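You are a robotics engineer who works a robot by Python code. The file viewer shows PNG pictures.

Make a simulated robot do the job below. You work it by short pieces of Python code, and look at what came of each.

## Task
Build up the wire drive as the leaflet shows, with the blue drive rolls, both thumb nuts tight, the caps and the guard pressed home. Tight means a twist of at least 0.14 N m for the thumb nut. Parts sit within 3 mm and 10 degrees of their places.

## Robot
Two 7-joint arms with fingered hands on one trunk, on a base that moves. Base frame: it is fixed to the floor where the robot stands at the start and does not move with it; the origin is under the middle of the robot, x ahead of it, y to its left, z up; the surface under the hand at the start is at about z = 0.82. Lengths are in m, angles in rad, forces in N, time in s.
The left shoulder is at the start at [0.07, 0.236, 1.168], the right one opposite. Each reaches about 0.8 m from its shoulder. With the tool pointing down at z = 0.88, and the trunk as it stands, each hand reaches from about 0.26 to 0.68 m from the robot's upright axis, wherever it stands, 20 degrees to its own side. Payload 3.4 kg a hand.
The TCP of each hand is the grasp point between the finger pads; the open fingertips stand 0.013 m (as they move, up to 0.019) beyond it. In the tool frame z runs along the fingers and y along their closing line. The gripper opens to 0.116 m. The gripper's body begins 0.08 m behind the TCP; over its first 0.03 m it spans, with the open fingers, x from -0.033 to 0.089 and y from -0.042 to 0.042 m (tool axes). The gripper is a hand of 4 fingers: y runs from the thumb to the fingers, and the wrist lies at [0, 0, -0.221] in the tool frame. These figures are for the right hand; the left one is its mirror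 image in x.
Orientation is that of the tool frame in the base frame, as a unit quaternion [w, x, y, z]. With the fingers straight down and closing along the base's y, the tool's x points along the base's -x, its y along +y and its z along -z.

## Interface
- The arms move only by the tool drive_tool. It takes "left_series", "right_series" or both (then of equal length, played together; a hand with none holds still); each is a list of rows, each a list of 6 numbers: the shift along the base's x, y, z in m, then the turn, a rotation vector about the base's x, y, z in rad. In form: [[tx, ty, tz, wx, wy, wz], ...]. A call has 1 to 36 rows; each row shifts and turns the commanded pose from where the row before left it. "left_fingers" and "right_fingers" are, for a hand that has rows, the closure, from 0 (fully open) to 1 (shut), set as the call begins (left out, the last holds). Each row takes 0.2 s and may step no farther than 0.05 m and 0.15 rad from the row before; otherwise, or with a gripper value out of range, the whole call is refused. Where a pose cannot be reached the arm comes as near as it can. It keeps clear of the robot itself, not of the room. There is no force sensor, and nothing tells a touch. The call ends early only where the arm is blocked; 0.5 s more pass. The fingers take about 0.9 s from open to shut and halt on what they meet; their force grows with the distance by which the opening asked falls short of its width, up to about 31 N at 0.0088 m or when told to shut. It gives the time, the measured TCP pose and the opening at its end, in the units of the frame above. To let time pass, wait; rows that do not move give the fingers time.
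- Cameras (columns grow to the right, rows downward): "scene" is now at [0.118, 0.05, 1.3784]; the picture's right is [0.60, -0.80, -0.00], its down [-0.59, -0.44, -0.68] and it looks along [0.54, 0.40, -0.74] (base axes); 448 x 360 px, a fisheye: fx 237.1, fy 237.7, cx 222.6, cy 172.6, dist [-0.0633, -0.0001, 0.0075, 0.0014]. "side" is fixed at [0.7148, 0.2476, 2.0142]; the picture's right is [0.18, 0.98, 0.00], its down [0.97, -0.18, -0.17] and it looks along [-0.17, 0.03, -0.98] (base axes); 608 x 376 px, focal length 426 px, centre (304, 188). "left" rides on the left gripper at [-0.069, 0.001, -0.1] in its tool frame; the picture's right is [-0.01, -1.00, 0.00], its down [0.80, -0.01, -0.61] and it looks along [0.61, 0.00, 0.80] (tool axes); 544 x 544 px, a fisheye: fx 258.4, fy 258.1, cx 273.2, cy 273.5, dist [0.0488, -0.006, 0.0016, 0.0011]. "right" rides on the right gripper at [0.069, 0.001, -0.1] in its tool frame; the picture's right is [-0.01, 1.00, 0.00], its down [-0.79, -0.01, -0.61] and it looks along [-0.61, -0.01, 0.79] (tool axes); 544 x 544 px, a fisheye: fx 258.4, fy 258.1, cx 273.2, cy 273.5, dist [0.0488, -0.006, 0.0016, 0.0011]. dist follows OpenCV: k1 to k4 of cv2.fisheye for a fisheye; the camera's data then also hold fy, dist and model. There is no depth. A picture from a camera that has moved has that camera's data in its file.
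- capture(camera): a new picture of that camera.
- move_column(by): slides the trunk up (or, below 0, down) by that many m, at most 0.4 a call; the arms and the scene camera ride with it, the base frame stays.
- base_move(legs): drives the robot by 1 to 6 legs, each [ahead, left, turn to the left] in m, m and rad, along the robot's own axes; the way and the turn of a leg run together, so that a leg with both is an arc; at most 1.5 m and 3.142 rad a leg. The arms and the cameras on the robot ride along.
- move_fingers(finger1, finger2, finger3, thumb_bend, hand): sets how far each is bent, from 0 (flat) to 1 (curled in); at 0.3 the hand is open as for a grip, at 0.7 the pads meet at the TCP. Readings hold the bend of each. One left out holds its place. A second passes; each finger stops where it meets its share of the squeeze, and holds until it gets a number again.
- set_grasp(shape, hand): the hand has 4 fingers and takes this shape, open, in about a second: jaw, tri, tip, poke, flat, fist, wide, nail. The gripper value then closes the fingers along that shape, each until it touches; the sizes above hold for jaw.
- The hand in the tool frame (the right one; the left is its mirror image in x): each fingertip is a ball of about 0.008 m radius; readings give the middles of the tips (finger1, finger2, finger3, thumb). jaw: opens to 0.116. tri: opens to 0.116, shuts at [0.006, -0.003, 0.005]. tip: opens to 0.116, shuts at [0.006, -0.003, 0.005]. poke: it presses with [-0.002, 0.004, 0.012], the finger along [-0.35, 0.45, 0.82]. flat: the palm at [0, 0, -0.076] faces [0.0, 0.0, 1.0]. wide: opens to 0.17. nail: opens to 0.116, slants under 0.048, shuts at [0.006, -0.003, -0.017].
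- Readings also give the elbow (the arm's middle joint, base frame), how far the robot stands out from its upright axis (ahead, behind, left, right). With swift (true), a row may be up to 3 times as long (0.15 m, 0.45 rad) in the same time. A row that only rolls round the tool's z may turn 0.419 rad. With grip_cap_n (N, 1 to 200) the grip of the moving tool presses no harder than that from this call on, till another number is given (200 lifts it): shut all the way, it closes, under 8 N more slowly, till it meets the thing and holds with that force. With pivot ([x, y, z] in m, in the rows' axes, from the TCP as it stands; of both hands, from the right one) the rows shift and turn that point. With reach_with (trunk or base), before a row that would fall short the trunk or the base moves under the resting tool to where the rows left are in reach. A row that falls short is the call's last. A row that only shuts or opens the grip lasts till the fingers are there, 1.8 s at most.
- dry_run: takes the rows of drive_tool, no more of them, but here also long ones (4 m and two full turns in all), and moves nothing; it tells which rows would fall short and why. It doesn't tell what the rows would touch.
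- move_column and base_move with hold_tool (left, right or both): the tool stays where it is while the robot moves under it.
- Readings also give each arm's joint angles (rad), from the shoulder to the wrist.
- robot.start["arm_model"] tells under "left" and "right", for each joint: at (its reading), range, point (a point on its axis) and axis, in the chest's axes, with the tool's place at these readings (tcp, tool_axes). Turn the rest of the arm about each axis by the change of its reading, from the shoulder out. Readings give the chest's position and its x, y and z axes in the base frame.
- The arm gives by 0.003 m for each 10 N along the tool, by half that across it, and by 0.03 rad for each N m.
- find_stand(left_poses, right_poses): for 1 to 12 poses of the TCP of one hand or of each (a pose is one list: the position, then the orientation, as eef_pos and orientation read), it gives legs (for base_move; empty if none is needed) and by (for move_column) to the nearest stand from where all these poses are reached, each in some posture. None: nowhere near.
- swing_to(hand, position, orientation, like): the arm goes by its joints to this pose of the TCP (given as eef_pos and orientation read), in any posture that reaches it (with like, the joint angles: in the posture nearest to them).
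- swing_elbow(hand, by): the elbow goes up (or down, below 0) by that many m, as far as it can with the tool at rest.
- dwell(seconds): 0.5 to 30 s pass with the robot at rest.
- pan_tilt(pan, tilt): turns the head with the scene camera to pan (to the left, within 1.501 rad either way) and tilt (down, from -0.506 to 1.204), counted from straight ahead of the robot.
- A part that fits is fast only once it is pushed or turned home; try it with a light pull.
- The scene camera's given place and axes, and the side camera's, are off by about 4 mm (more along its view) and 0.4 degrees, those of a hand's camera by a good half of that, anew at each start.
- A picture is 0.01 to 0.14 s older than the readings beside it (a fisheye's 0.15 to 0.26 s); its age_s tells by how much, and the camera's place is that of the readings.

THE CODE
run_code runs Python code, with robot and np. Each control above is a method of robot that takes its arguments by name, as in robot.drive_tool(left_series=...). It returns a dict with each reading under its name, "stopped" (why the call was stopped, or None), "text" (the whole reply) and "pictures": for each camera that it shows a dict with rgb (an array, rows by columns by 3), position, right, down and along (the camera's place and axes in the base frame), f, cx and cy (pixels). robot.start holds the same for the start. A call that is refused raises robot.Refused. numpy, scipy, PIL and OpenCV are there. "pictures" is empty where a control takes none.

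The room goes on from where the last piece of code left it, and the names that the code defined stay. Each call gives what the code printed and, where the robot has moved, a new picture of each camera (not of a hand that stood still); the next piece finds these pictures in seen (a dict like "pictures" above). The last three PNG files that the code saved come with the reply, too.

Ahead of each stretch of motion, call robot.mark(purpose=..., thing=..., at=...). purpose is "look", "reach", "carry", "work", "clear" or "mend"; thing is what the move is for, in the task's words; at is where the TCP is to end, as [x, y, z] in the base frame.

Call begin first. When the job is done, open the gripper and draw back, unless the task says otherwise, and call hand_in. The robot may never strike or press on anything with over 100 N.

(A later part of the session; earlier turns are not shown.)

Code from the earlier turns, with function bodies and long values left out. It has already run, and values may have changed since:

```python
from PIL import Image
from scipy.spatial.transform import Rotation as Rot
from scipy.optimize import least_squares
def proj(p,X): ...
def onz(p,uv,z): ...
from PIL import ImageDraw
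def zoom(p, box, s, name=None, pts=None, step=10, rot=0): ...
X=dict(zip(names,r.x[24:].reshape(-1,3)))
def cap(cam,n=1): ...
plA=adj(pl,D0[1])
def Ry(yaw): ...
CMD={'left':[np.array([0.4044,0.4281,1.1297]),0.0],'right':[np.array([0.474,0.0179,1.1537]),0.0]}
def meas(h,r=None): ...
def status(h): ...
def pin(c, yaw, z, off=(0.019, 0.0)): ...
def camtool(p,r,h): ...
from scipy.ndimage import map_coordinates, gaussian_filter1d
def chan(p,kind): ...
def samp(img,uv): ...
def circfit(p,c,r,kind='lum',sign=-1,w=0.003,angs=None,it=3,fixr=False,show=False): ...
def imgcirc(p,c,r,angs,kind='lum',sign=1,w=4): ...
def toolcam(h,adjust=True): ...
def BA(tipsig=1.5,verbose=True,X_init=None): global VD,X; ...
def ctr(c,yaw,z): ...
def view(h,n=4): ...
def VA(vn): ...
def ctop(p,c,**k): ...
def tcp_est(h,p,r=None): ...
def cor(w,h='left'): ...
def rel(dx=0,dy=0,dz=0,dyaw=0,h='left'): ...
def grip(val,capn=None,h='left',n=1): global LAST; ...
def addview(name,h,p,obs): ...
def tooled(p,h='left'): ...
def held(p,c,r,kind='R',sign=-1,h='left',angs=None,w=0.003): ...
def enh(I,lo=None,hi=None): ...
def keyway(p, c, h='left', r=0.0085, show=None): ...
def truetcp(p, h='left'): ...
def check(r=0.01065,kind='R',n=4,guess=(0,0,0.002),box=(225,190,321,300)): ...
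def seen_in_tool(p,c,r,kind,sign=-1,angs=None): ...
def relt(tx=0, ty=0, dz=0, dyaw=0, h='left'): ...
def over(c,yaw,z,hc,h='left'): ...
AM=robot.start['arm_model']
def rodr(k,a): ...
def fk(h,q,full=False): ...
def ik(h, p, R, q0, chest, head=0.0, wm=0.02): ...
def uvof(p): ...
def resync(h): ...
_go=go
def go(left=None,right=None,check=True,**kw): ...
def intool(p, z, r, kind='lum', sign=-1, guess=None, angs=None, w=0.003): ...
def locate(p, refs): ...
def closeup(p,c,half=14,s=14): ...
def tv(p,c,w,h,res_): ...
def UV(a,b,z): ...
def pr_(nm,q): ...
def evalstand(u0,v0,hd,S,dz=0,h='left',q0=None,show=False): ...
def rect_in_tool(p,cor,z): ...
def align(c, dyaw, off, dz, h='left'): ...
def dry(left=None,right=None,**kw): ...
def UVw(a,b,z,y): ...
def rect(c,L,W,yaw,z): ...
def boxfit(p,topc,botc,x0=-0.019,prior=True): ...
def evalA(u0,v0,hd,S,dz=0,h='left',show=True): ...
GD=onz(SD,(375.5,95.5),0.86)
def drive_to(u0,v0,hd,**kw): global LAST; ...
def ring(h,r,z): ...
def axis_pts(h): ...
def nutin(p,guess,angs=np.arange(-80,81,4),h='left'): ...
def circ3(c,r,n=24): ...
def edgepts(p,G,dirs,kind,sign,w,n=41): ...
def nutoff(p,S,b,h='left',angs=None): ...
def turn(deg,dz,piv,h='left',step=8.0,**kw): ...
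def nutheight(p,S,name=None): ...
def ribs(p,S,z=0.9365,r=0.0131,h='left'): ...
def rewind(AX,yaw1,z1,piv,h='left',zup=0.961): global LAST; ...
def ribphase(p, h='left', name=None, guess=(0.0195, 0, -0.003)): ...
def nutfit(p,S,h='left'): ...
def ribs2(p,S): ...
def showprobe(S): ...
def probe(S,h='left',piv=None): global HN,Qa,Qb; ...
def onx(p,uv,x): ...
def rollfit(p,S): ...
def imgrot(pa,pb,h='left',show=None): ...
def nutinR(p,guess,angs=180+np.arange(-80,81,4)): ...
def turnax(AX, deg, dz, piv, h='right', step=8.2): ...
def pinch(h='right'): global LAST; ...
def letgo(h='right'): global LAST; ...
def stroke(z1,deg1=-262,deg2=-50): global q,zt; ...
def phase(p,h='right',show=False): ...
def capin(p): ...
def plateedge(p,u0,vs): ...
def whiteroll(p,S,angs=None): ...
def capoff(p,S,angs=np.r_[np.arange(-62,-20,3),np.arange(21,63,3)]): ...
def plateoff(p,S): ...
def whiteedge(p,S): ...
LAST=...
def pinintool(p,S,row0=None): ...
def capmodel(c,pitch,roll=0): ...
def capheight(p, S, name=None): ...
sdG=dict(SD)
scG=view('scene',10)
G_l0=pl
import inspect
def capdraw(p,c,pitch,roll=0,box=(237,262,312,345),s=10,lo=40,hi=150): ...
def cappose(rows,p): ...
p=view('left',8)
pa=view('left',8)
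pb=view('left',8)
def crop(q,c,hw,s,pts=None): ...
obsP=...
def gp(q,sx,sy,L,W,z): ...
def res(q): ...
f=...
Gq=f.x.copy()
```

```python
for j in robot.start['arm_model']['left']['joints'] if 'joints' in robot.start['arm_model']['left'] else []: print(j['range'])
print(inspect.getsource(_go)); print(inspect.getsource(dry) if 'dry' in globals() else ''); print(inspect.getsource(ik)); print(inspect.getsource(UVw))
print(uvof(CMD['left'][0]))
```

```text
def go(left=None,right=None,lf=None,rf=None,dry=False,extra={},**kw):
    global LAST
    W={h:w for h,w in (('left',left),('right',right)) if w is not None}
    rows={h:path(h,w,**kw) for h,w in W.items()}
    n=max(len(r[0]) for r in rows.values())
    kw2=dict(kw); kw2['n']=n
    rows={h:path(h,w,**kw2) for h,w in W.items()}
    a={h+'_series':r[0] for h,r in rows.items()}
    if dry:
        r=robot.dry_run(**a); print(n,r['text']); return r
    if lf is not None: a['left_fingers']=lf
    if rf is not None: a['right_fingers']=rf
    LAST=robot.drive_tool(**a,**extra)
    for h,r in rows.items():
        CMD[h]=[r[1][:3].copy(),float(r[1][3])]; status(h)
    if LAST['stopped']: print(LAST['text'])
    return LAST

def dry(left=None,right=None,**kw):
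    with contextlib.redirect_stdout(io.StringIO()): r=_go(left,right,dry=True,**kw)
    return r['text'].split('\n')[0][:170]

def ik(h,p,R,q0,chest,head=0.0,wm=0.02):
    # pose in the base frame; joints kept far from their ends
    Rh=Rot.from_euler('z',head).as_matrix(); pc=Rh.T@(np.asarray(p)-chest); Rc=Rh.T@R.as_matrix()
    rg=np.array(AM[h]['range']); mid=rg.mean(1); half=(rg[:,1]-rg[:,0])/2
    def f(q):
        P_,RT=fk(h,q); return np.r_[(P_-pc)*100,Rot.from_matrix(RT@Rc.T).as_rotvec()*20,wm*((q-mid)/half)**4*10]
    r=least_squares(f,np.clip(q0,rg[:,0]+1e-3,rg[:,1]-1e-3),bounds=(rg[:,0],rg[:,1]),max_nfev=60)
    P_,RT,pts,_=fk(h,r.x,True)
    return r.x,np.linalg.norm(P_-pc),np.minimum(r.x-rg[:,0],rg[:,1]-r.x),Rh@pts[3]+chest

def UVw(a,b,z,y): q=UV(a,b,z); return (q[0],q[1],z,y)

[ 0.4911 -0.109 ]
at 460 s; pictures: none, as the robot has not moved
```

```python
print(np.round(AM['left']['range'],2))
gu,gv=uvof(np.r_[Gq[:2],0])
c=CMD['left'][0]
W1=[(c[0],c[1],0.945,25),UVw(0.515,-0.06,0.975,25),UVw(0.55,0.12,0.975,25),UVw(0.545,0.27,0.95,25),UVw(gu,gv,0.91,25)]
print(dry(left=W1,vmax=0.3))
print(dry(left=W1+[UVw(gu,gv,0.857,25)],vmax=0.3))
ch=np.array(LAST['chest_pos'] if 'chest_pos' in LAST else [0,0,0]); print([k for k in LAST.keys()])
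```

```text
[[-1.15  2.97]
 [-0.4   2.57]
 [-2.57  2.57]
 [ 0.03  2.51]
 [-2.86  2.86]
 [-2.01  2.01]
 [-3.    3.  ]]
every row is in reach
every row is in reach
['stopped', 'text', 'time', 'left_eef_pos', 'left_orientation', 'left_width', 'left_shape', 'left_bend', 'left_fingertips', 'left_joint angles', 'left_elbow', 'right_eef_pos', 'right_orientation', 'right_width', 'right_shape', 'right_bend', 'right_fingertips', 'right_joint angles', 'right_elbow', "left joints allow a turn about the tool's z of", 'trunk travel left (down, up)', 'robot x, y, heading', 'stands out', 'chest position', 'chest axes', 'head pan, tilt', 'pictures']
at 460 s; pictures: scene, side
```

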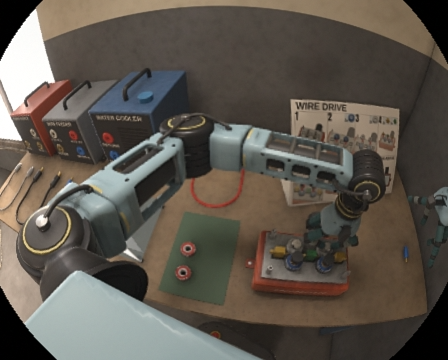

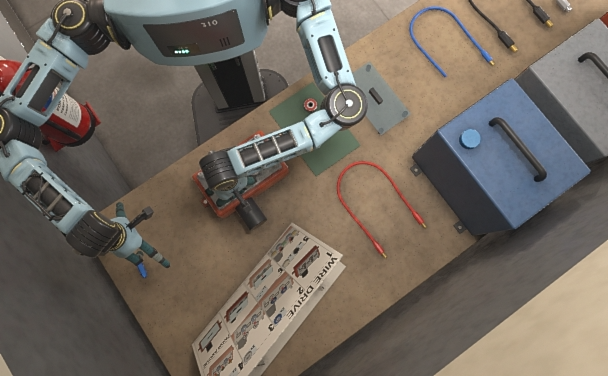

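```python
ch=np.array(LAST['chest position']); q0=np.array(LAST['left_joint angles']); print(ch,q0,LAST['robot x, y, heading'])
g2=uvof(X['G2'])
seq=[UVw(0.55,0.12,0.975,25),UVw(0.545,0.27,0.95,25),UVw(gu,gv,0.91,25),UVw(gu,gv,0.857,25),UVw(gu+0.01,gv-0.02,0.91,22),UVw(0.535,0.27,0.96,0),UVw(0.52,0.14,0.99,-35),UVw(g2[0],g2[1],0.99,-65),UVw(g2[0],g2[1],0.96,-65)]
q=q0
for w in seq:
    q,e,m,el=ik('left',w[:3],Ry(w[3]),q,ch,0.005); print(np.round(w,3),q.round(2),'err %.4f'%e,'margin %.2f j%d'%(m.min(),m.argmin()+1),'elbow uv',uvof(el).round(2),el[2].round(2))
print(dry(left=W1+seq[3:],vmax=0.4,wmax=60))
```

```text
[0.0643 0.1078 1.1715] [ 1.347  0.293 -1.438  1.665 -1.777  1.648  0.211] [0.0608, 0.1097, 0.005]
[ 0.449  0.34   0.975 25.   ] [ 1.81  1.15 -1.75  2.18 -1.47  1.55 -0.13] err 0.0000 margin 0.34 j4 elbow uv [0.48 0.42] 1.2
[ 0.381  0.474  0.95  25.   ] [ 0.39  1.94 -0.53  2.32 -1.39  1.25 -0.58] err 0.0000 margin 0.19 j4 elbow uv [0.36 0.5 ] 1.26
[ 0.287  0.54   0.91  25.   ] [ 1.04  2.22 -1.39  2.43 -1.55  1.17 -0.9 ] err 0.0000 margin 0.08 j4 elbow uv [0.25 0.52] 1.25
[ 0.287  0.54   0.857 25.   ] [ 0.75  2.13 -1.37  2.38 -1.66  0.92 -0.81] err 0.0000 margin 0.13 j4 elbow uv [0.29 0.51] 1.26
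[ 0.304  0.526  0.91  22.   ] [ 0.97  2.15 -1.31  2.43 -1.55  1.17 -0.87] err 0.0000 margin 0.08 j4 elbow uv [0.27 0.52] 1.25
[0.372 0.47  0.96  0.   ] [ 0.44  1.98 -0.55  2.36 -1.35  1.25 -1.02] err 0.0000 margin 0.15 j4 elbow uv [0.35 0.5 ] 1.27
[  0.413   0.346   0.99  -35.   ] [ 1.86  1.26 -1.73  2.32 -1.43  1.59 -1.13] err 0.0000 margin 0.20 j4 elbow uv [0.46 0.44] 1.2
[  0.444   0.124   0.99  -65.   ] [ 1.91  0.38 -1.78  1.89 -1.29  1.4  -1.26] err 0.0000 margin 0.61 j6 elbow uv [0.52 0.22] 1.26
[  0.444   0.124   0.96  -65.   ] [ 1.83  0.38 -1.79  1.9  -1.38  1.38 -1.23] err 0.0000 margin 0.61 j4 elbow uv [0.53 0.22] 1.23
every row is in reach
at 460 s; pictures: scene, side
```

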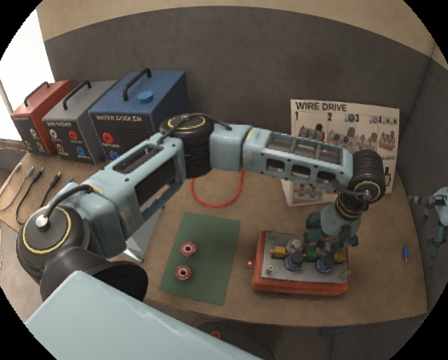

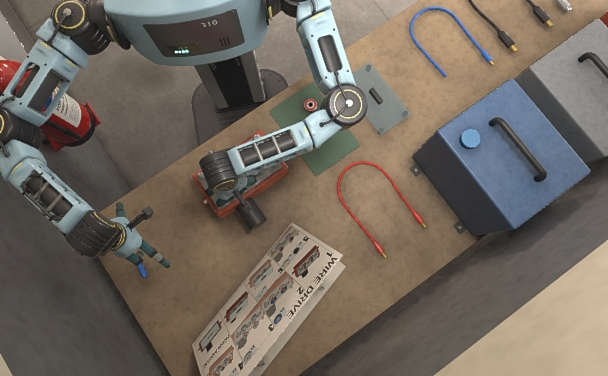

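```python
robot.mark(purpose='reach',thing='guard',at=[float(Gq[0]),float(Gq[1]),0.857])
c=CMD['left'][0]
W1=[(c[0],c[1],0.945,25),UVw(0.515,-0.06,0.975,25),UVw(0.55,0.12,0.975,25),UVw(0.545,0.27,0.95,25),UVw(gu,gv,0.90,25)]
go(left=W1,lf=0.74,vmax=0.2,extra={'grip_cap_n':200})
LAST=robot.set_grasp(shape='jaw',hand='left'); status('left')
p=view('left',8); Gh=p
Image.fromarray(np.asarray(p['rgb'])).resize((1088,1088),Image.BICUBIC).save('a.png')
```

```text
Traceback (most recent call last):
  File "code212", line 4, in <module>
    go(left=W1,lf=0.74,vmax=0.2,extra={'grip_cap_n':200})
    ~~^^^^^^^^^^^^^^^^^^^^^^^^^^^^^^^^^^^^^^^^^^^^^^^^^^^
  File "code42", line 10, in go
    r=_go(left,right,**kw)
  File "code10", line 43, in go
    LAST=robot.drive_tool(**a,**extra)
Refused: row 1 steps farther than a row can; nothing moved
at 460 s; pictures: scene, side
```

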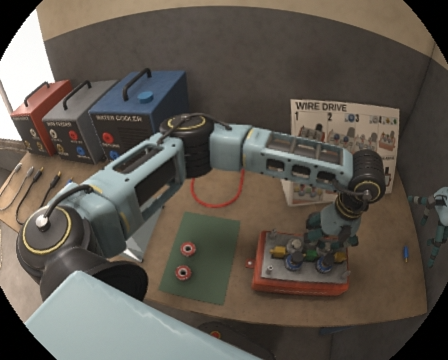

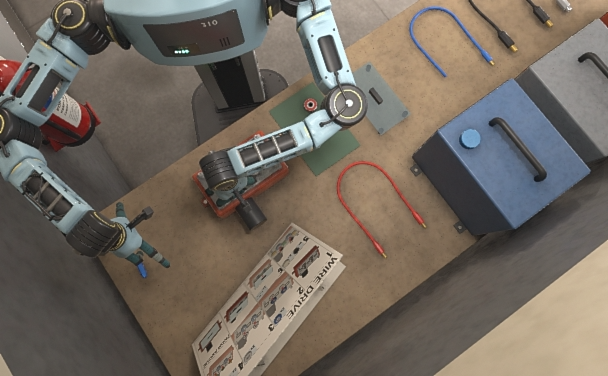

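```python
robot.mark(purpose='reach',thing='guard',at=[float(Gq[0]),float(Gq[1]),0.857])
W1=[(c[0],c[1],0.955,25),UVw(0.515,-0.06,0.975,25),UVw(0.55,0.12,0.975,25),UVw(0.545,0.27,0.95,25),UVw(gu,gv,0.90,25)]
go(left=W1,lf=0.74,vmax=0.036,smooth=0.6,extra={'grip_cap_n':200})
LAST=robot.set_grasp(shape='jaw',hand='left'); status('left')
p=view('left',8); Gh=p
Image.fromarray(np.asarray(p['rgb'])).resize((1088,1088),Image.BICUBIC).save('a.png')
```

```text
left t 464.7 pos [0.288  0.5402 0.8974] err mm [ 1.5  0.2 -2.6] yaw 25.1 (cmd 25.0) tilt [-0.  -0.4] w 0.0305 stopped None
   tips [[-0.0183, 0.0223, -0.017], [0.0192, 0.0226, -0.0184], [0.0186, -0.0236, -0.0169], [-0.0193, -0.0231, -0.0184]] bend [0.63, 0.64, 0.63, 0.48] q [1.197, 2.196, -1.518, 2.428, -1.613, 1.241, -0.895] chest z 1.168
left t 465.6 pos [0.2881 0.5401 0.8973] err mm [ 1.6  0.1 -2.7] yaw 25.1 (cmd 25.0) tilt [-0.  -0.4] w 0.1133 stopped None
   tips [[-0.0189, 0.0652, 0.005], [0.0189, 0.0649, 0.0039], [0.0196, -0.0647, 0.0043], [-0.0195, -0.0636, 0.0051]] bend [0.31, 0.31, 0.31, 0.31] q [1.197, 2.196, -1.518, 2.428, -1.613, 1.241, -0.894] chest z 1.168
at 466 s; pictures: scene, left, side, a.png
```

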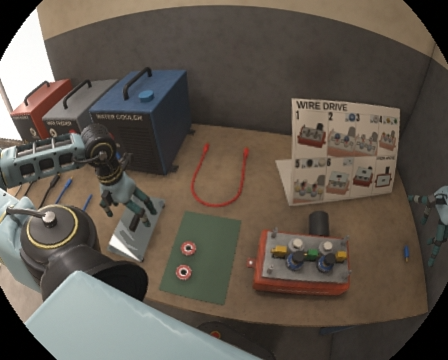

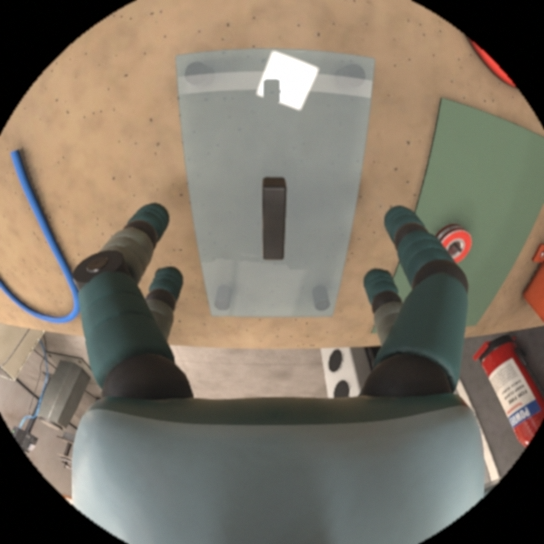

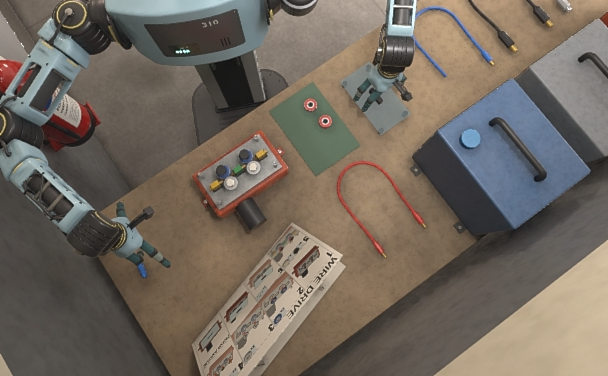

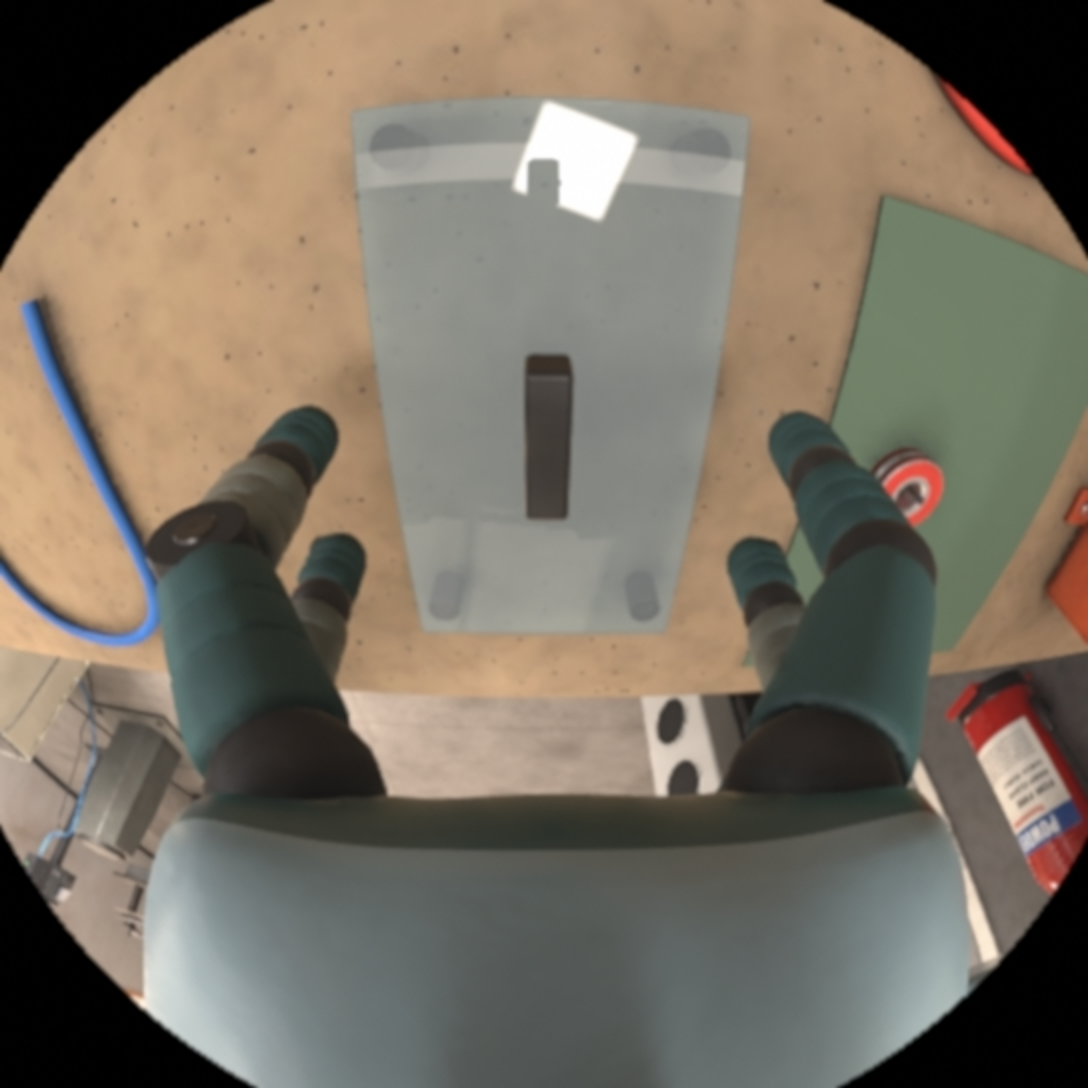

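```python
scD=cap('scene',16); sdD=cap('side',16)
Image.fromarray(np.hstack([np.asarray(zoom(scD,(245,205,360,300),8)),np.asarray(zoom(sdD,(185,125,300,220),8))])).save('a.png')
zoom(scD,(275,90,410,210),10,'b.png')
```

```text
at 466 s; pictures: a.png, b.png
```

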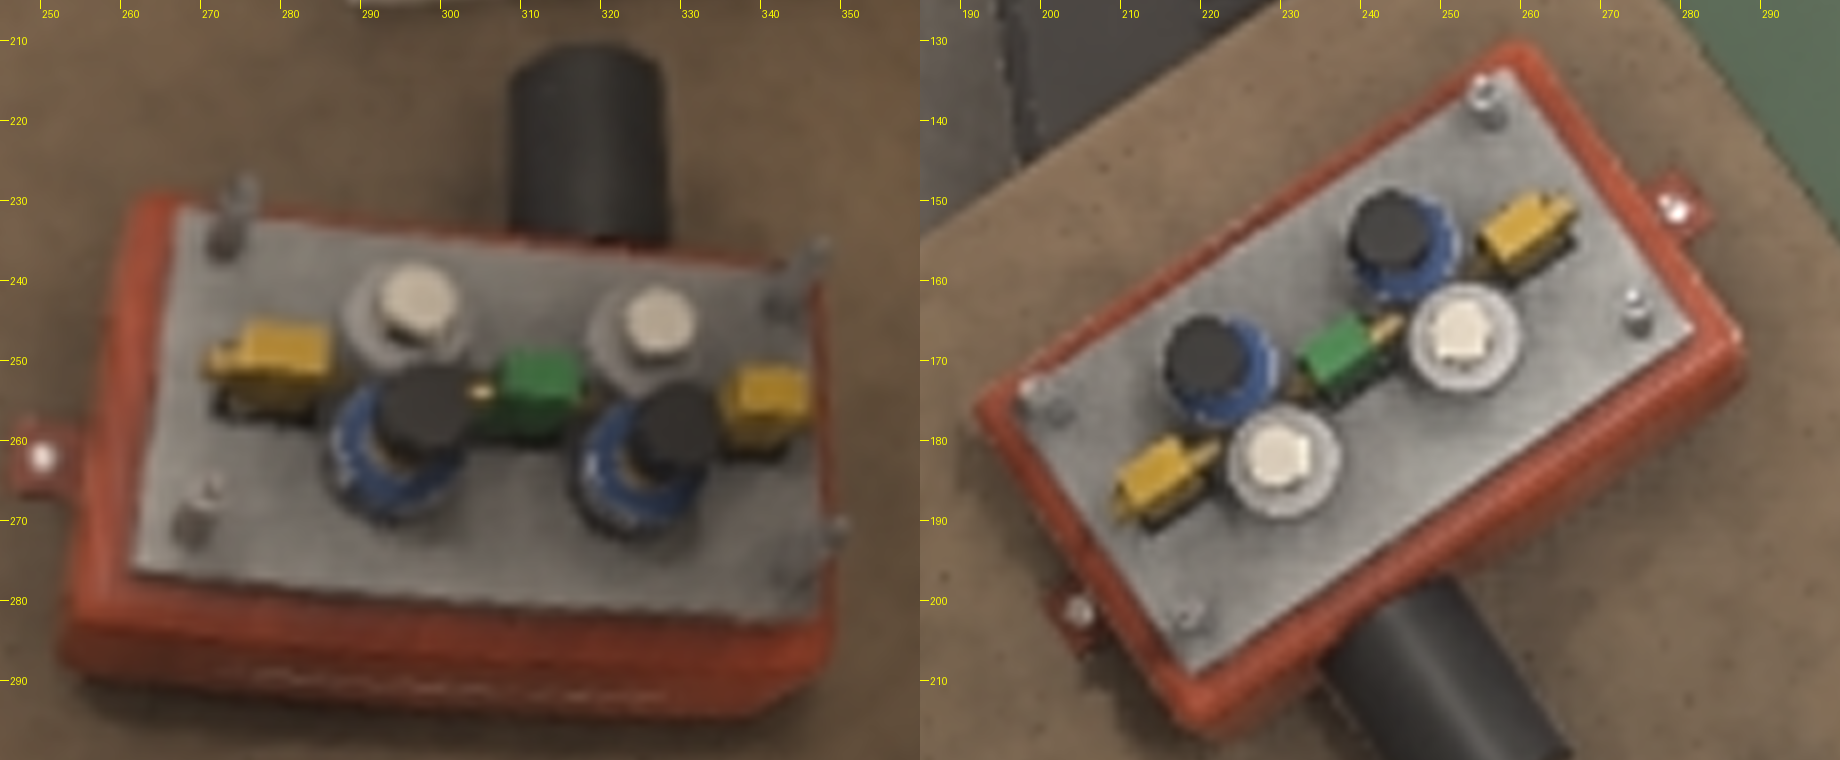

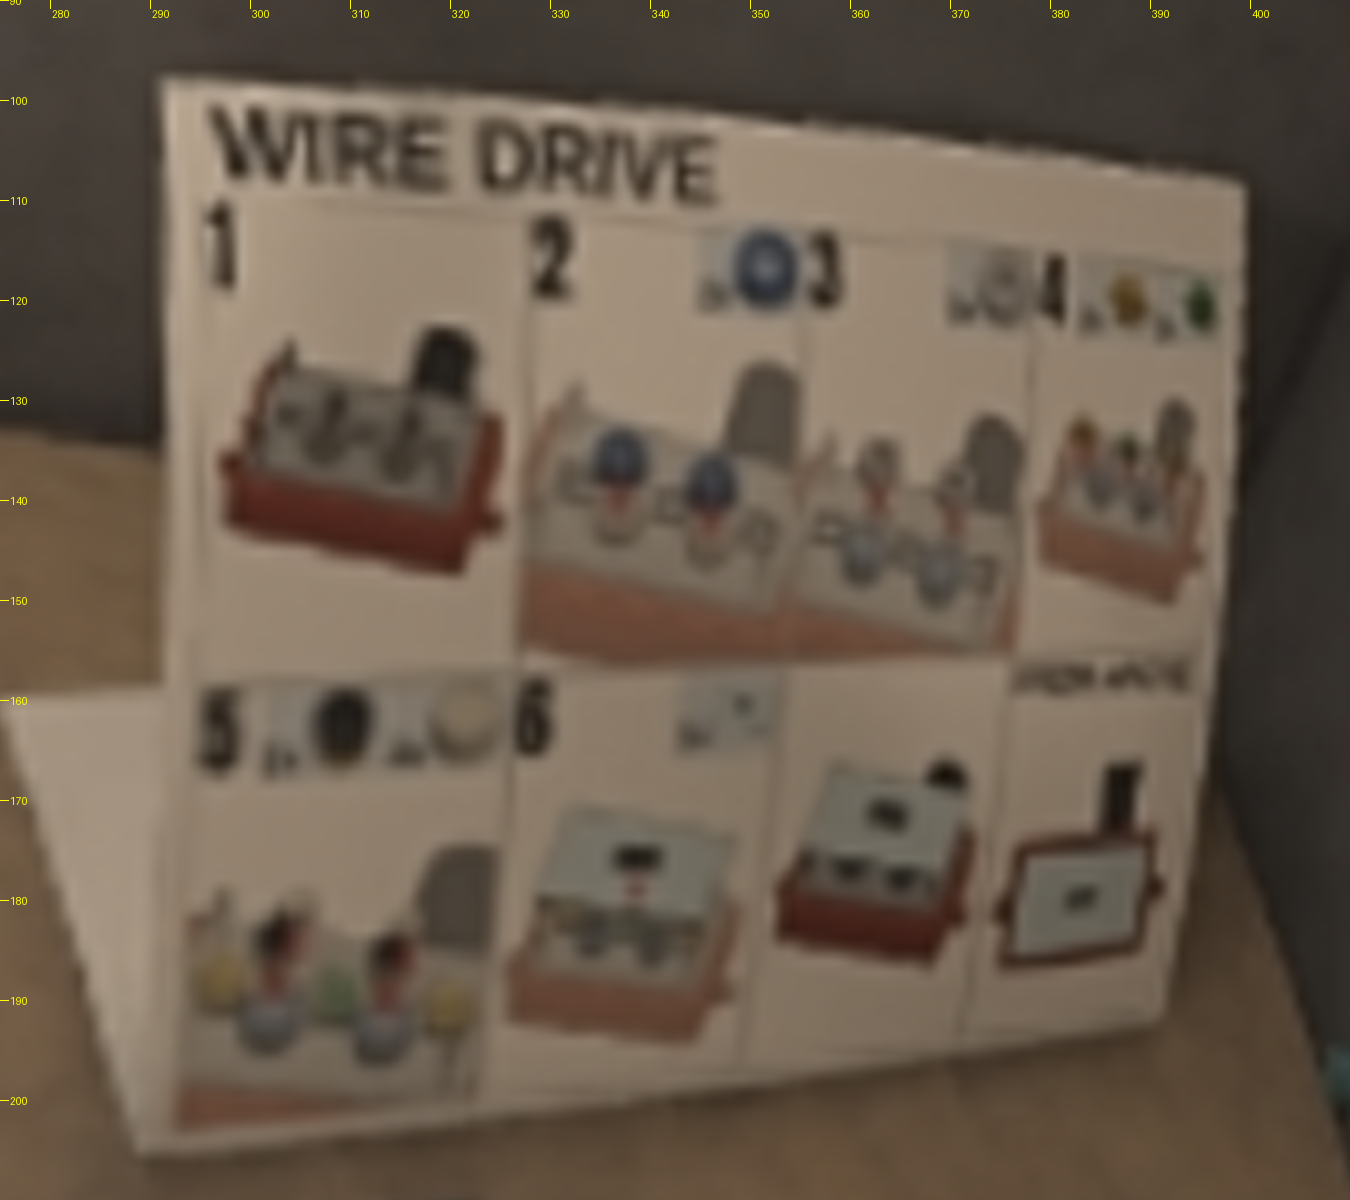

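```python
def gmodel(q):
    # q: centre of the plate's top (3), rotation vector (3); guard x along the long axis
    return np.asarray(q[:3]),Rot.from_rotvec(q[3:6])
def gedges(L=0.2,W=0.11,xs=None,ys=None):
    xs=np.linspace(-0.095,0.095,39) if xs is None else xs; ys=np.linspace(-0.05,0.05,21) if ys is None else ys
    Pt=[(x,s*W/2,0,0,s,0) for s in(-1,1) for x in xs]+[(s*L/2,y,0,s,0,0) for s in(-1,1) for y in ys]
    Pt=np.array(Pt); return Pt[:,:3],Pt[:,3:]
def unp(p,px):
    a=onz(p,px,p['position'][2]+ (0.1 if p['along'][2]>0 else -0.1)); d=a-np.asarray(p['position']); return d/np.linalg.norm(d,axis=1)[:,None]
def guardfit(p,q0,free=(0,1,2,3,4,5),L=0.2,W=0.11,ws=(0.005,0.002,0.0015),mask=None,name=None,kind='RB',sign=0):
    q=np.array(q0,float); Pm,Nm=gedges(L,W)
    img=np.asarray(p.get('f32') if p.get('f32') is not None else p['rgb'],np.float32)
    for w in ws:
        c,R=gmodel(q); G=c+R.apply(Pm); N=R.apply(Nm); t=np.linspace(-w,w,61)
        S=proj(p,G[:,None,:]+N[:,None,:]*t[None,:,None])
        g=sum(gaussian_filter1d(samp(img[...,k],S),2,axis=1,order=1,mode='nearest')**2 for k in range(3))
        j=g.argmax(1); E=proj(p,G+N*t[j][:,None]); ok=(j>1)&(j<59)&(np.linalg.norm(E-272,axis=1)<285)&(E.min(1)>3)
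        if mask is not None: ok&=mask(E)
        n2=proj(p,G+N*0.001)-proj(p,G); Tn=R.apply(np.cross(Nm,[0,0,1.])); t2=proj(p,G+Tn*0.001)-proj(p,G); t2/=np.linalg.norm(t2,axis=1)[:,None]; n2=np.stack([-t2[:,1],t2[:,0]],1)
        def res(x):
            qq=q.copy(); qq[list(free)]=x; c,R=gmodel(qq); return ((proj(p,c+R.apply(Pm))-E)*n2).sum(1)[ok]
        f=least_squares(res,q[list(free)],loss='cauchy',f_scale=0.3,x_scale=np.array([1e-3]*3+[1e-2]*3)[list(free)]); q[list(free)]=f.x
    if name:
        c,R=gmodel(q); I=Image.fromarray(np.asarray(p['rgb'])).resize((1088,1088),Image.BICUBIC); D=ImageDraw.Draw(I)
        for a in E[ok]*2+0.5: D.ellipse([a[0]-1.5,a[1]-1.5,a[0]+1.5,a[1]+1.5],fill=(0,255,0))
        a=np.radians(np.arange(0,360,15.))
        ex=[(sx*0.088+0.007*np.cos(t),sy*0.044+0.007*np.sin(t),z) for sx in(-1,1) for sy in(-1,1) for t in a for z in(-0.003,-0.0195)]+[(sx*0.025,sy*0.005,z) for sx in(-1,1) for sy in(-1,1) for z in(0,0.021)]
        for a in proj(p,c+R.apply(ex))*2+0.5: D.ellipse([a[0]-1,a[1]-1,a[0]+1,a[1]+1],fill=(255,0,0))
        I.save(name)
    return q,np.median(np.abs(f.fun)),int(ok.sum())
q,e,n=guardfit(Gh,[Gq[0],Gq[1],0.8394,0,0,np.radians(25)],name='a.png'); print(q.round(4),np.degrees(q[3:]).round(2),e,n)
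T,R=truetcp(Gh); print('TCP',T,'guard in tool',R.inv().apply(q[:3]-T).round(4)); Gq2=q
```

```text
[ 0.2864  0.5397  0.8394 -0.0081 -0.003   0.44  ] [-0.46 -0.17 25.21] 0.19141373697794445 120
TCP [0.2889 0.5405 0.8969] guard in tool [0.0024 0.0007 0.0575]
at 466 s; pictures: a.png
```

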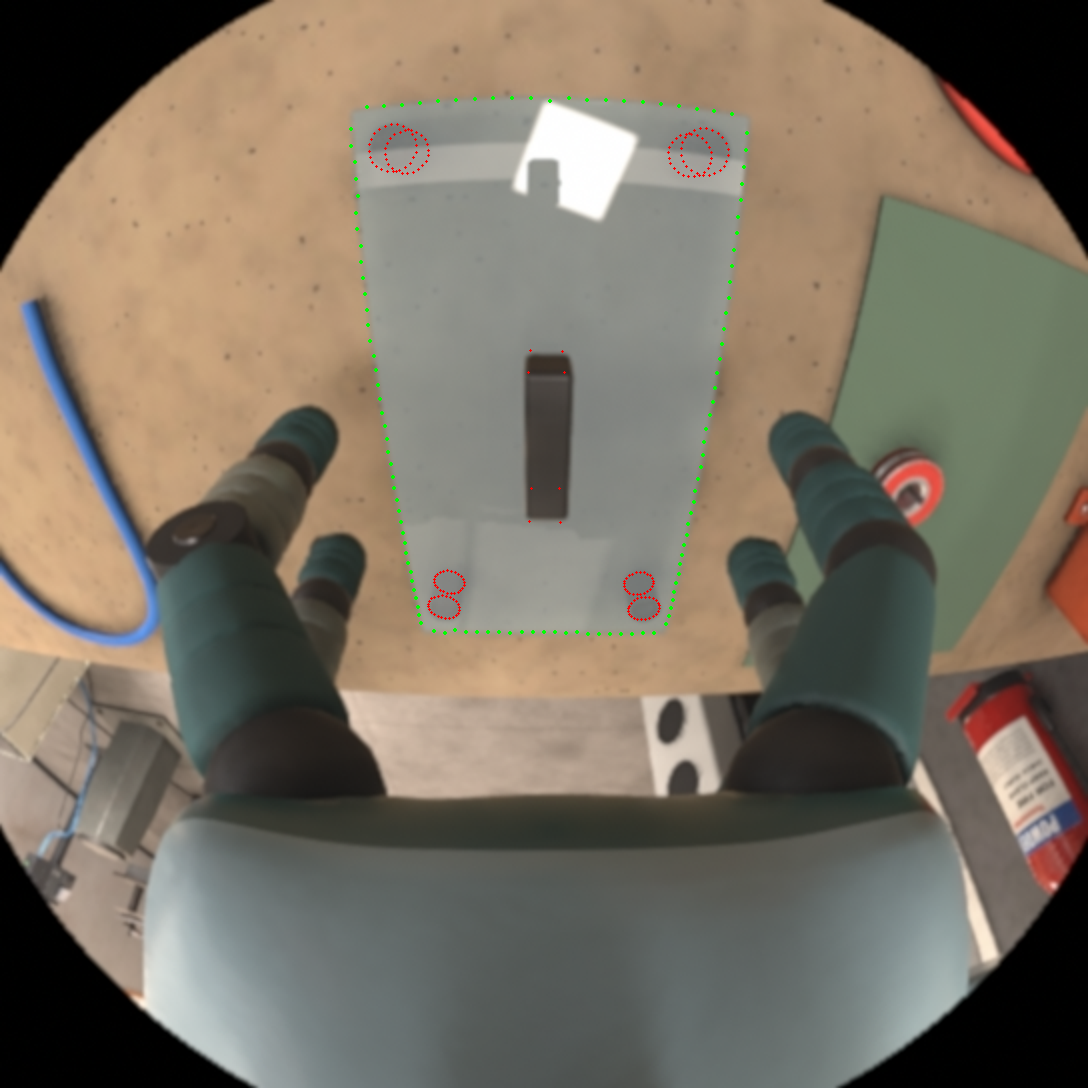

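```python
robot.mark(purpose='reach',thing='guard',at=[0.2864,0.5397,0.857])
go(left=[relt(0.0024,0.0007,-0.015),relt(0.0024,0.0007,-0.040)],lf=0.68,vmax=0.012)
p=view('left',6); Gl=p
T,R=truetcp(p)
Image.fromarray(np.asarray(p['rgb'])).resize((1088,1088),Image.BICUBIC).save('a.png')
mk=lambda E:(E[:,1]<215)
q,e,n=guardfit(p,Gq2,mask=mk); print(q.round(4),np.degrees(q[3:]).round(2),e,n,'guard in tool',R.inv().apply(q[:3]-T).round(4))
```

```text
left t 467.5 pos [0.286  0.5401 0.8593] err mm [ 1.9  0.4 -0.7] yaw 25.2 (cmd 25.0) tilt [-0.1 -0.5] w 0.0348 stopped None
   tips [[-0.0191, 0.0245, 0.0043], [0.0186, 0.0236, 0.0048], [0.0189, -0.0252, 0.0054], [-0.0191, -0.0259, 0.0045]] bend [0.58, 0.58, 0.58, 0.58] q [1.182, 2.135, -1.663, 2.396, -1.74, 1.133, -0.85] chest z 1.1718
[ 0.2866  0.5393  0.8413 -0.0073  0.003   0.4408] [-0.42  0.17 25.26] 0.1137431172387357 54 guard in tool [-0.0004  0.0006  0.0183]
at 467 s; pictures: scene, left, side, a.png
```

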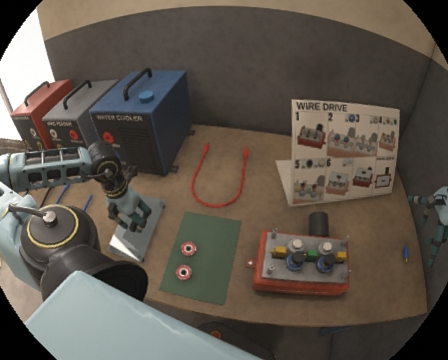

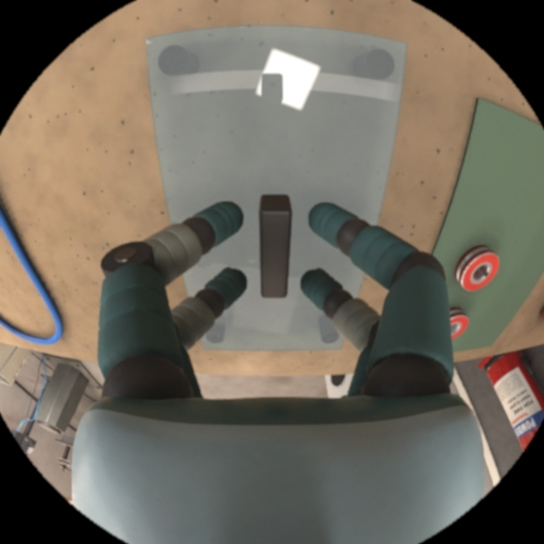

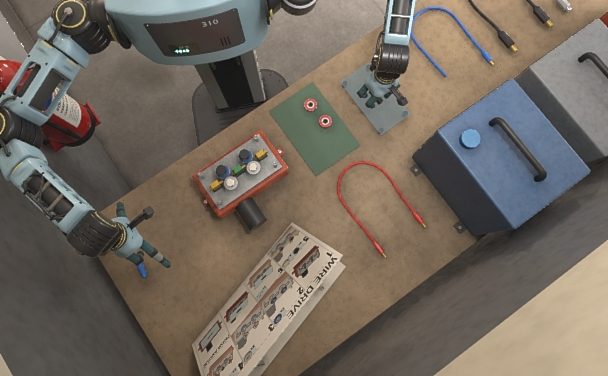

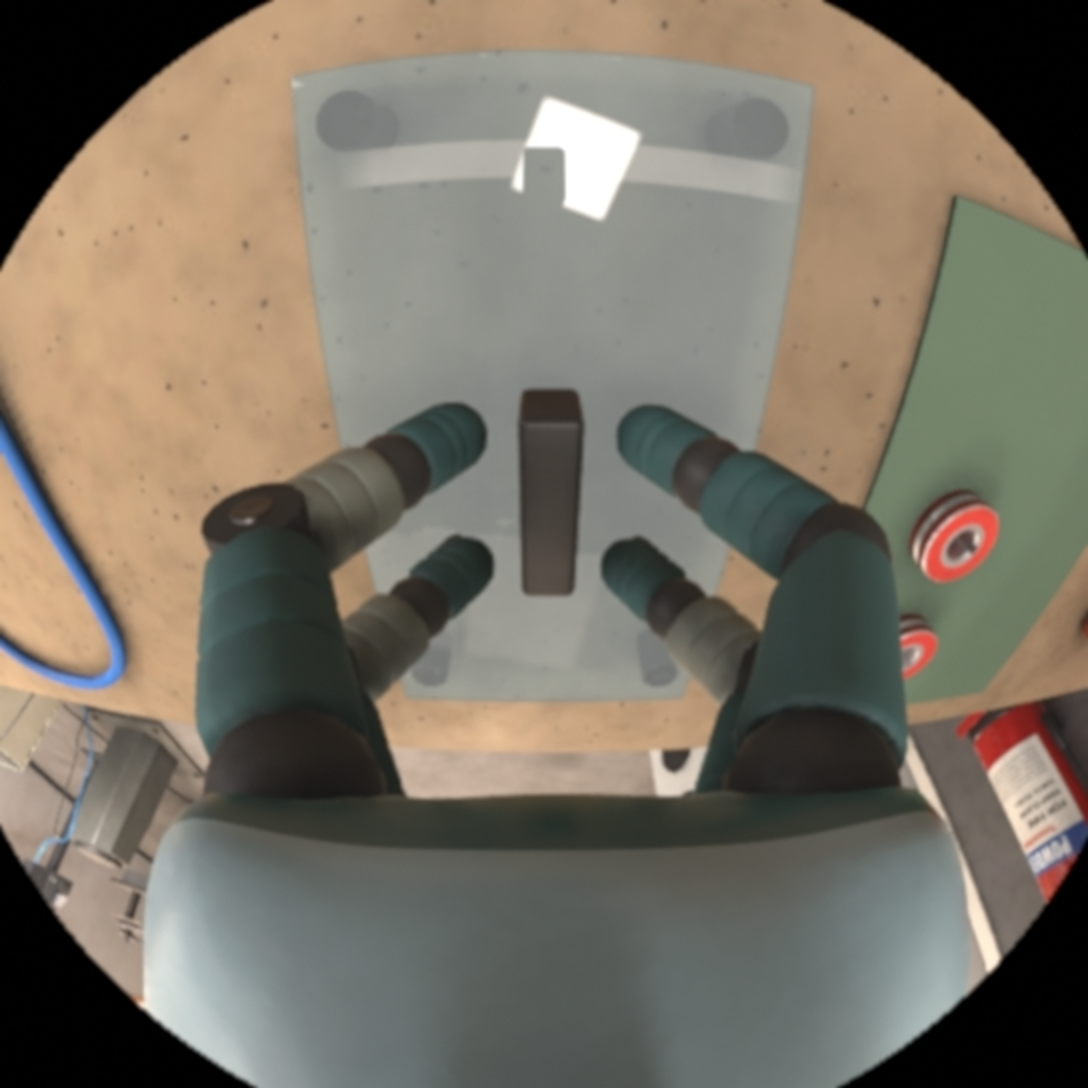

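```python
grip(1.0,25)
p=view('left',6); Gg=p
T,R=truetcp(p)
mk=lambda E:(E[:,1]<215)|(E[:,1]>340)&(E[:,0]>215)&(E[:,0]<330)
q,e,n=guardfit(p,q,mask=mk,name='a.png'); print(q.round(4),np.degrees(q[3:]).round(2),e,n,'guard in tool',R.inv().apply(q[:3]-T).round(4))
```

```text
left t 469.0 pos [0.286  0.5402 0.8591] err mm [ 1.9  0.5 -0.9] yaw 25.0 (cmd 25.0) tilt [-0.1 -0.5] w 0.0093 stopped None
   tips [[-0.0188, 0.0121, 0.0048], [0.0193, 0.0119, 0.0044], [0.0193, -0.0109, 0.0042], [-0.0194, -0.0115, 0.0046]] bend [0.67, 0.67, 0.68, 0.67] q [1.182, 2.135, -1.665, 2.396, -1.742, 1.133, -0.848] chest z 1.1717
[ 0.2865  0.5398  0.8415 -0.0058  0.0031  0.4421] [-0.33  0.18 25.33] 0.11425147567623396 73 guard in tool [-0.0005  0.001   0.0179]
at 469 s; pictures: scene, left, side, a.png
```

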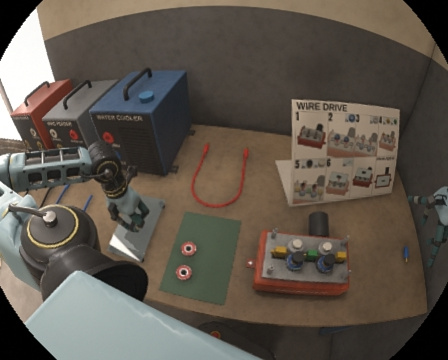

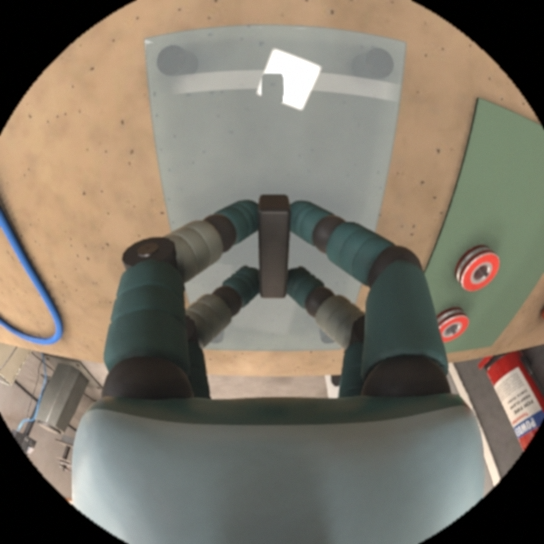

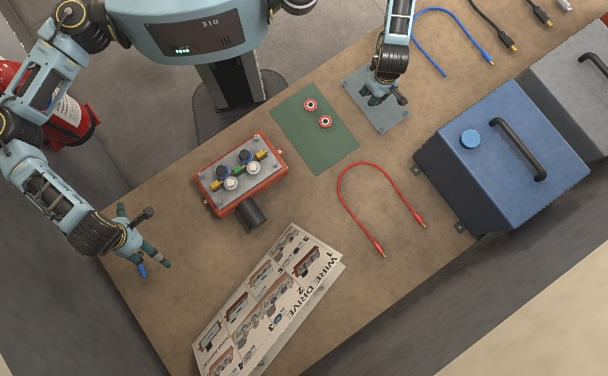

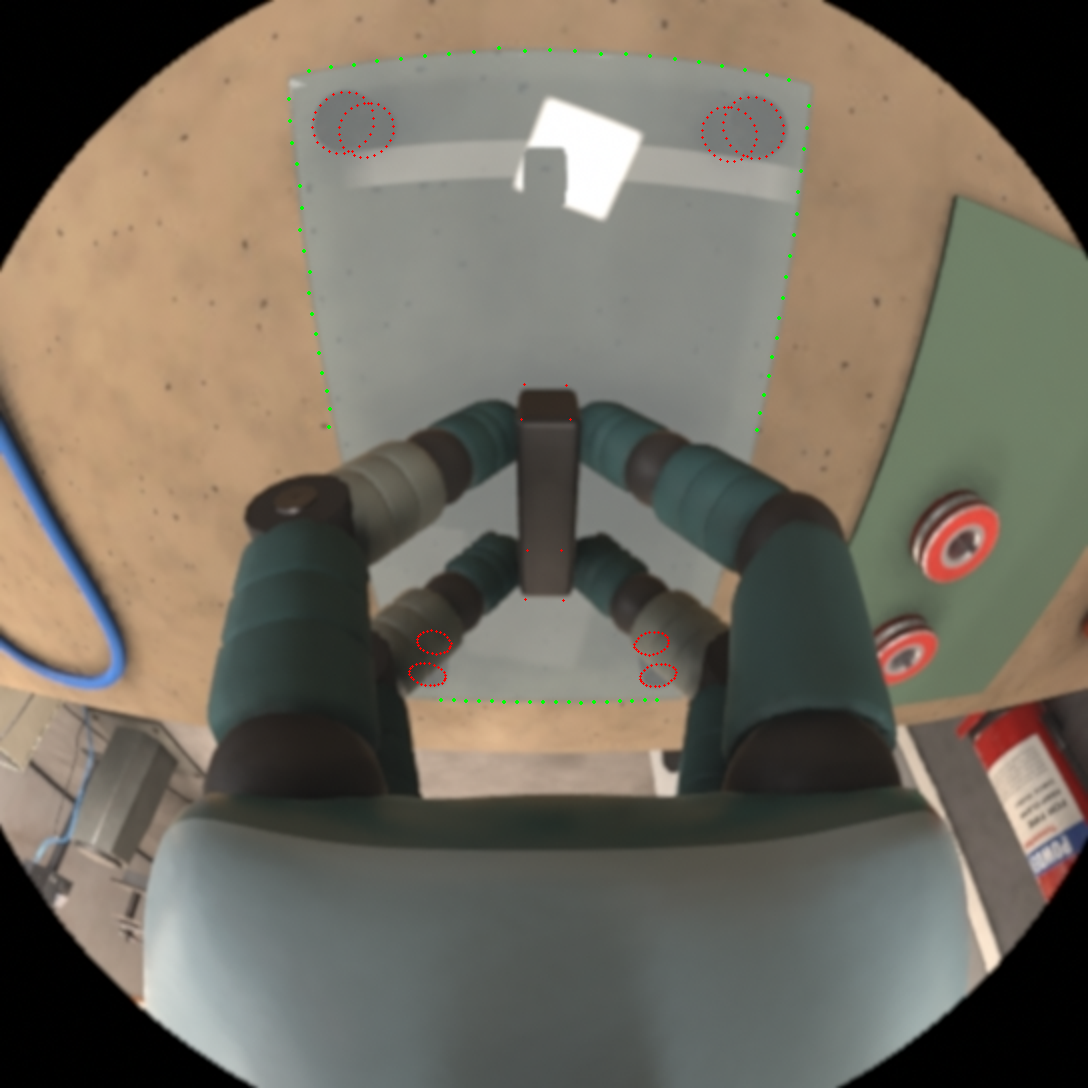

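```python
GT=np.r_[R.inv().apply(q[:3]-T),(R.inv()*Rot.from_rotvec(q[3:])).as_rotvec()]; print(GT)
robot.mark(purpose='carry',thing='guard',at=[0.4441,0.1244,0.963])
c=CMD['left'][0]
W2=[(c[0],c[1],0.885,25),UVw(gu+0.015,gv-0.025,0.925,21),UVw(0.535,0.27,0.975,-2),UVw(0.51,0.13,0.998,-38),UVw(g2[0]+0.004,g2[1]+0.085,0.997,-62),UVw(g2[0],g2[1]+0.045,0.992,-65)]
go(left=W2,vmax=0.028,wmax=6,smooth=0.8)
p=view('left',12); G1p=p
Image.fromarray(np.asarray(p['rgb'])).resize((1088,1088),Image.BICUBIC).save('a.png')
```

```text
[-0.0005  0.001   0.0179  0.0026  3.1401 -0.0045]
left t 474.4 pos [0.4242 0.1641 0.9927] err mm [-1.  -1.1  0.7] yaw -64.8 (cmd -65.0) tilt [-0.4  0.2] w 0.0098 stopped None
   tips [[-0.0187, 0.0125, 0.0041], [0.0193, 0.0119, 0.0044], [0.0193, -0.0109, 0.0042], [-0.0194, -0.0115, 0.0046]] bend [0.67, 0.67, 0.68, 0.67] q [1.492, 0.527, -1.349, 2.058, -1.543, 1.768, -1.183] chest z 1.1683
at 474 s; pictures: scene, left, side, a.png
```

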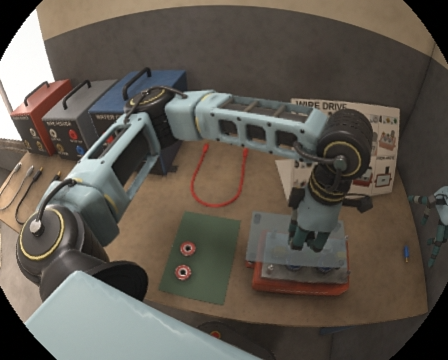

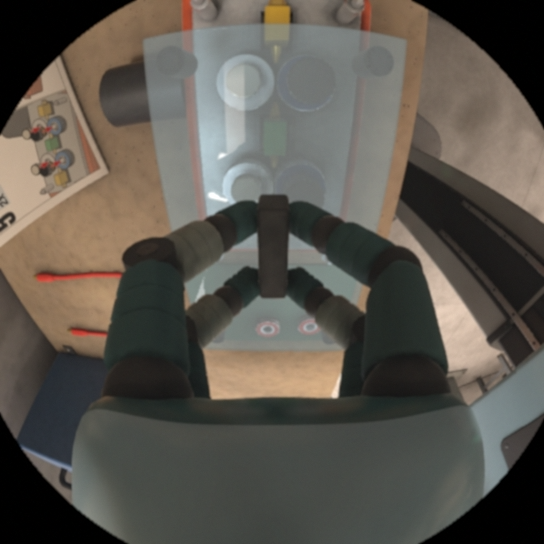

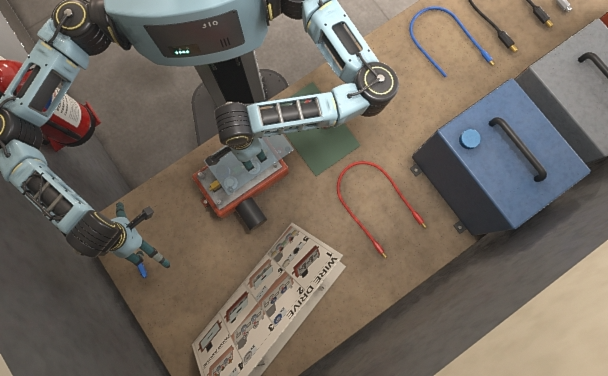

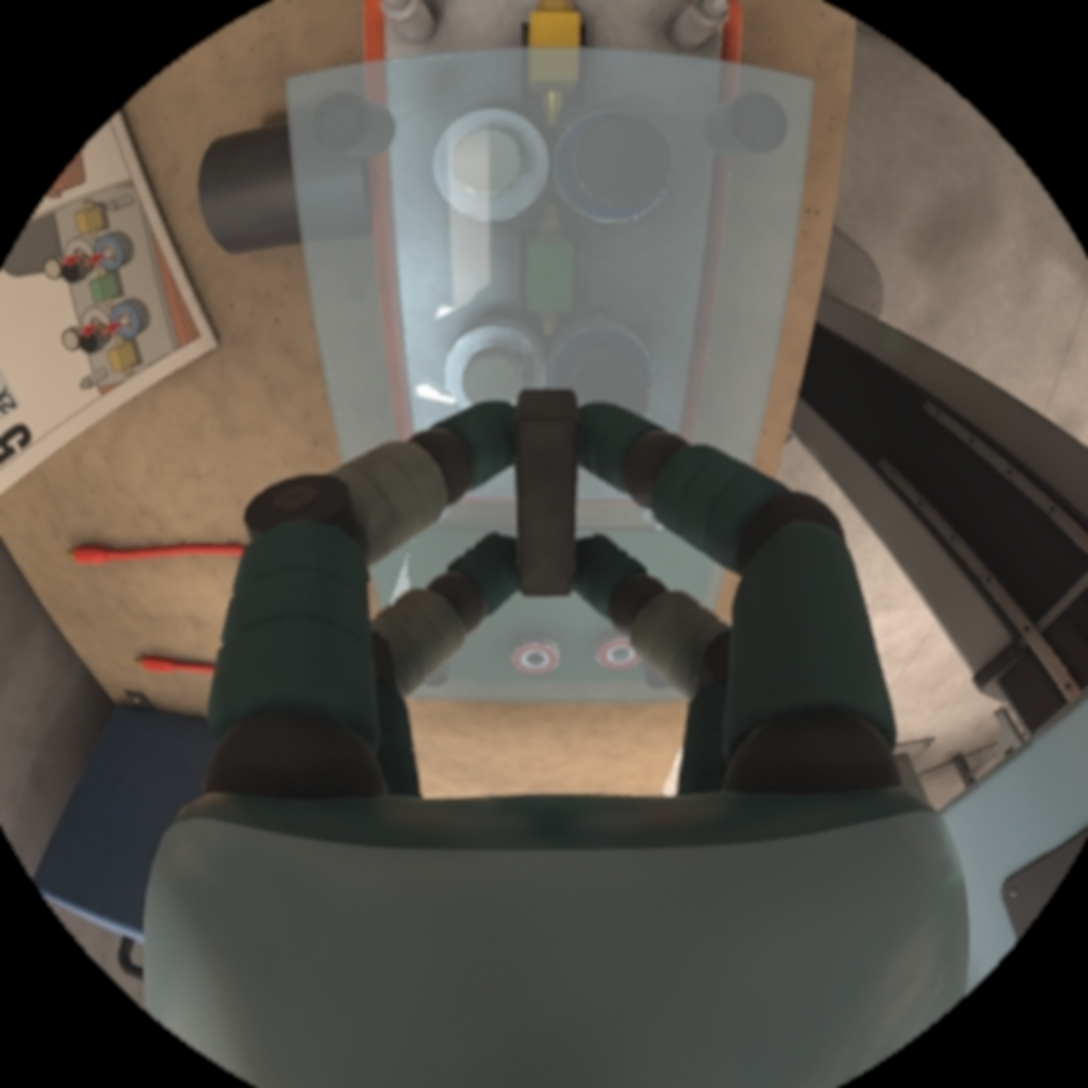

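```python
def gtool(p,q0=None,name=None):
    tp=tooled(p); mk=lambda E:(E[:,1]<215)|(E[:,1]>340)&(E[:,0]>215)&(E[:,0]<330)
    q,e,n=guardfit(tp,GT if q0 is None else q0,mask=mk,name=name,ws=(0.002,0.0012,0.001))
    Rg=Rot.from_rotvec(q[3:])*Rot.from_euler('y',-180,degrees=True)
    print('guard in tool',q[:3].round(4),'rot deg',np.degrees(Rg.as_rotvec()).round(2),'e %.2f n %d'%(e,n)); return q
gtool(Gg); qg=gtool(G1p,name='b.png')
T,R=truetcp(G1p)
pts=[]
for s in(-1,1):
    cc=UV(g2[0]+s*0.044,g2[1]-0.088,0.895)
    for z,r in((0.895,0.0055),(0.9255,0.0055),(0.9335,0.003)):
        a=np.radians(np.arange(0,360,15.)); pts+=list(proj(G1p,np.stack([cc[0]+r*np.cos(a),cc[1]+r*np.sin(a),z+0*a],1)))
Image.fromarray(np.vstack([np.asarray(zoom(G1p,(175,0,380,50),8)),np.asarray(zoom(G1p,(175,0,380,50),8,pts=pts))])).save('a.png')
```

```text
guard in tool [-0.0005  0.001   0.0179] rot deg [-0.14 -0.1  -0.11] e 0.12 n 73
guard in tool [-0.0009  0.0004  0.0172] rot deg [ 0.59 -0.32 -0.68] e 0.23 n 73
at 474 s; pictures: b.png, a.png
```

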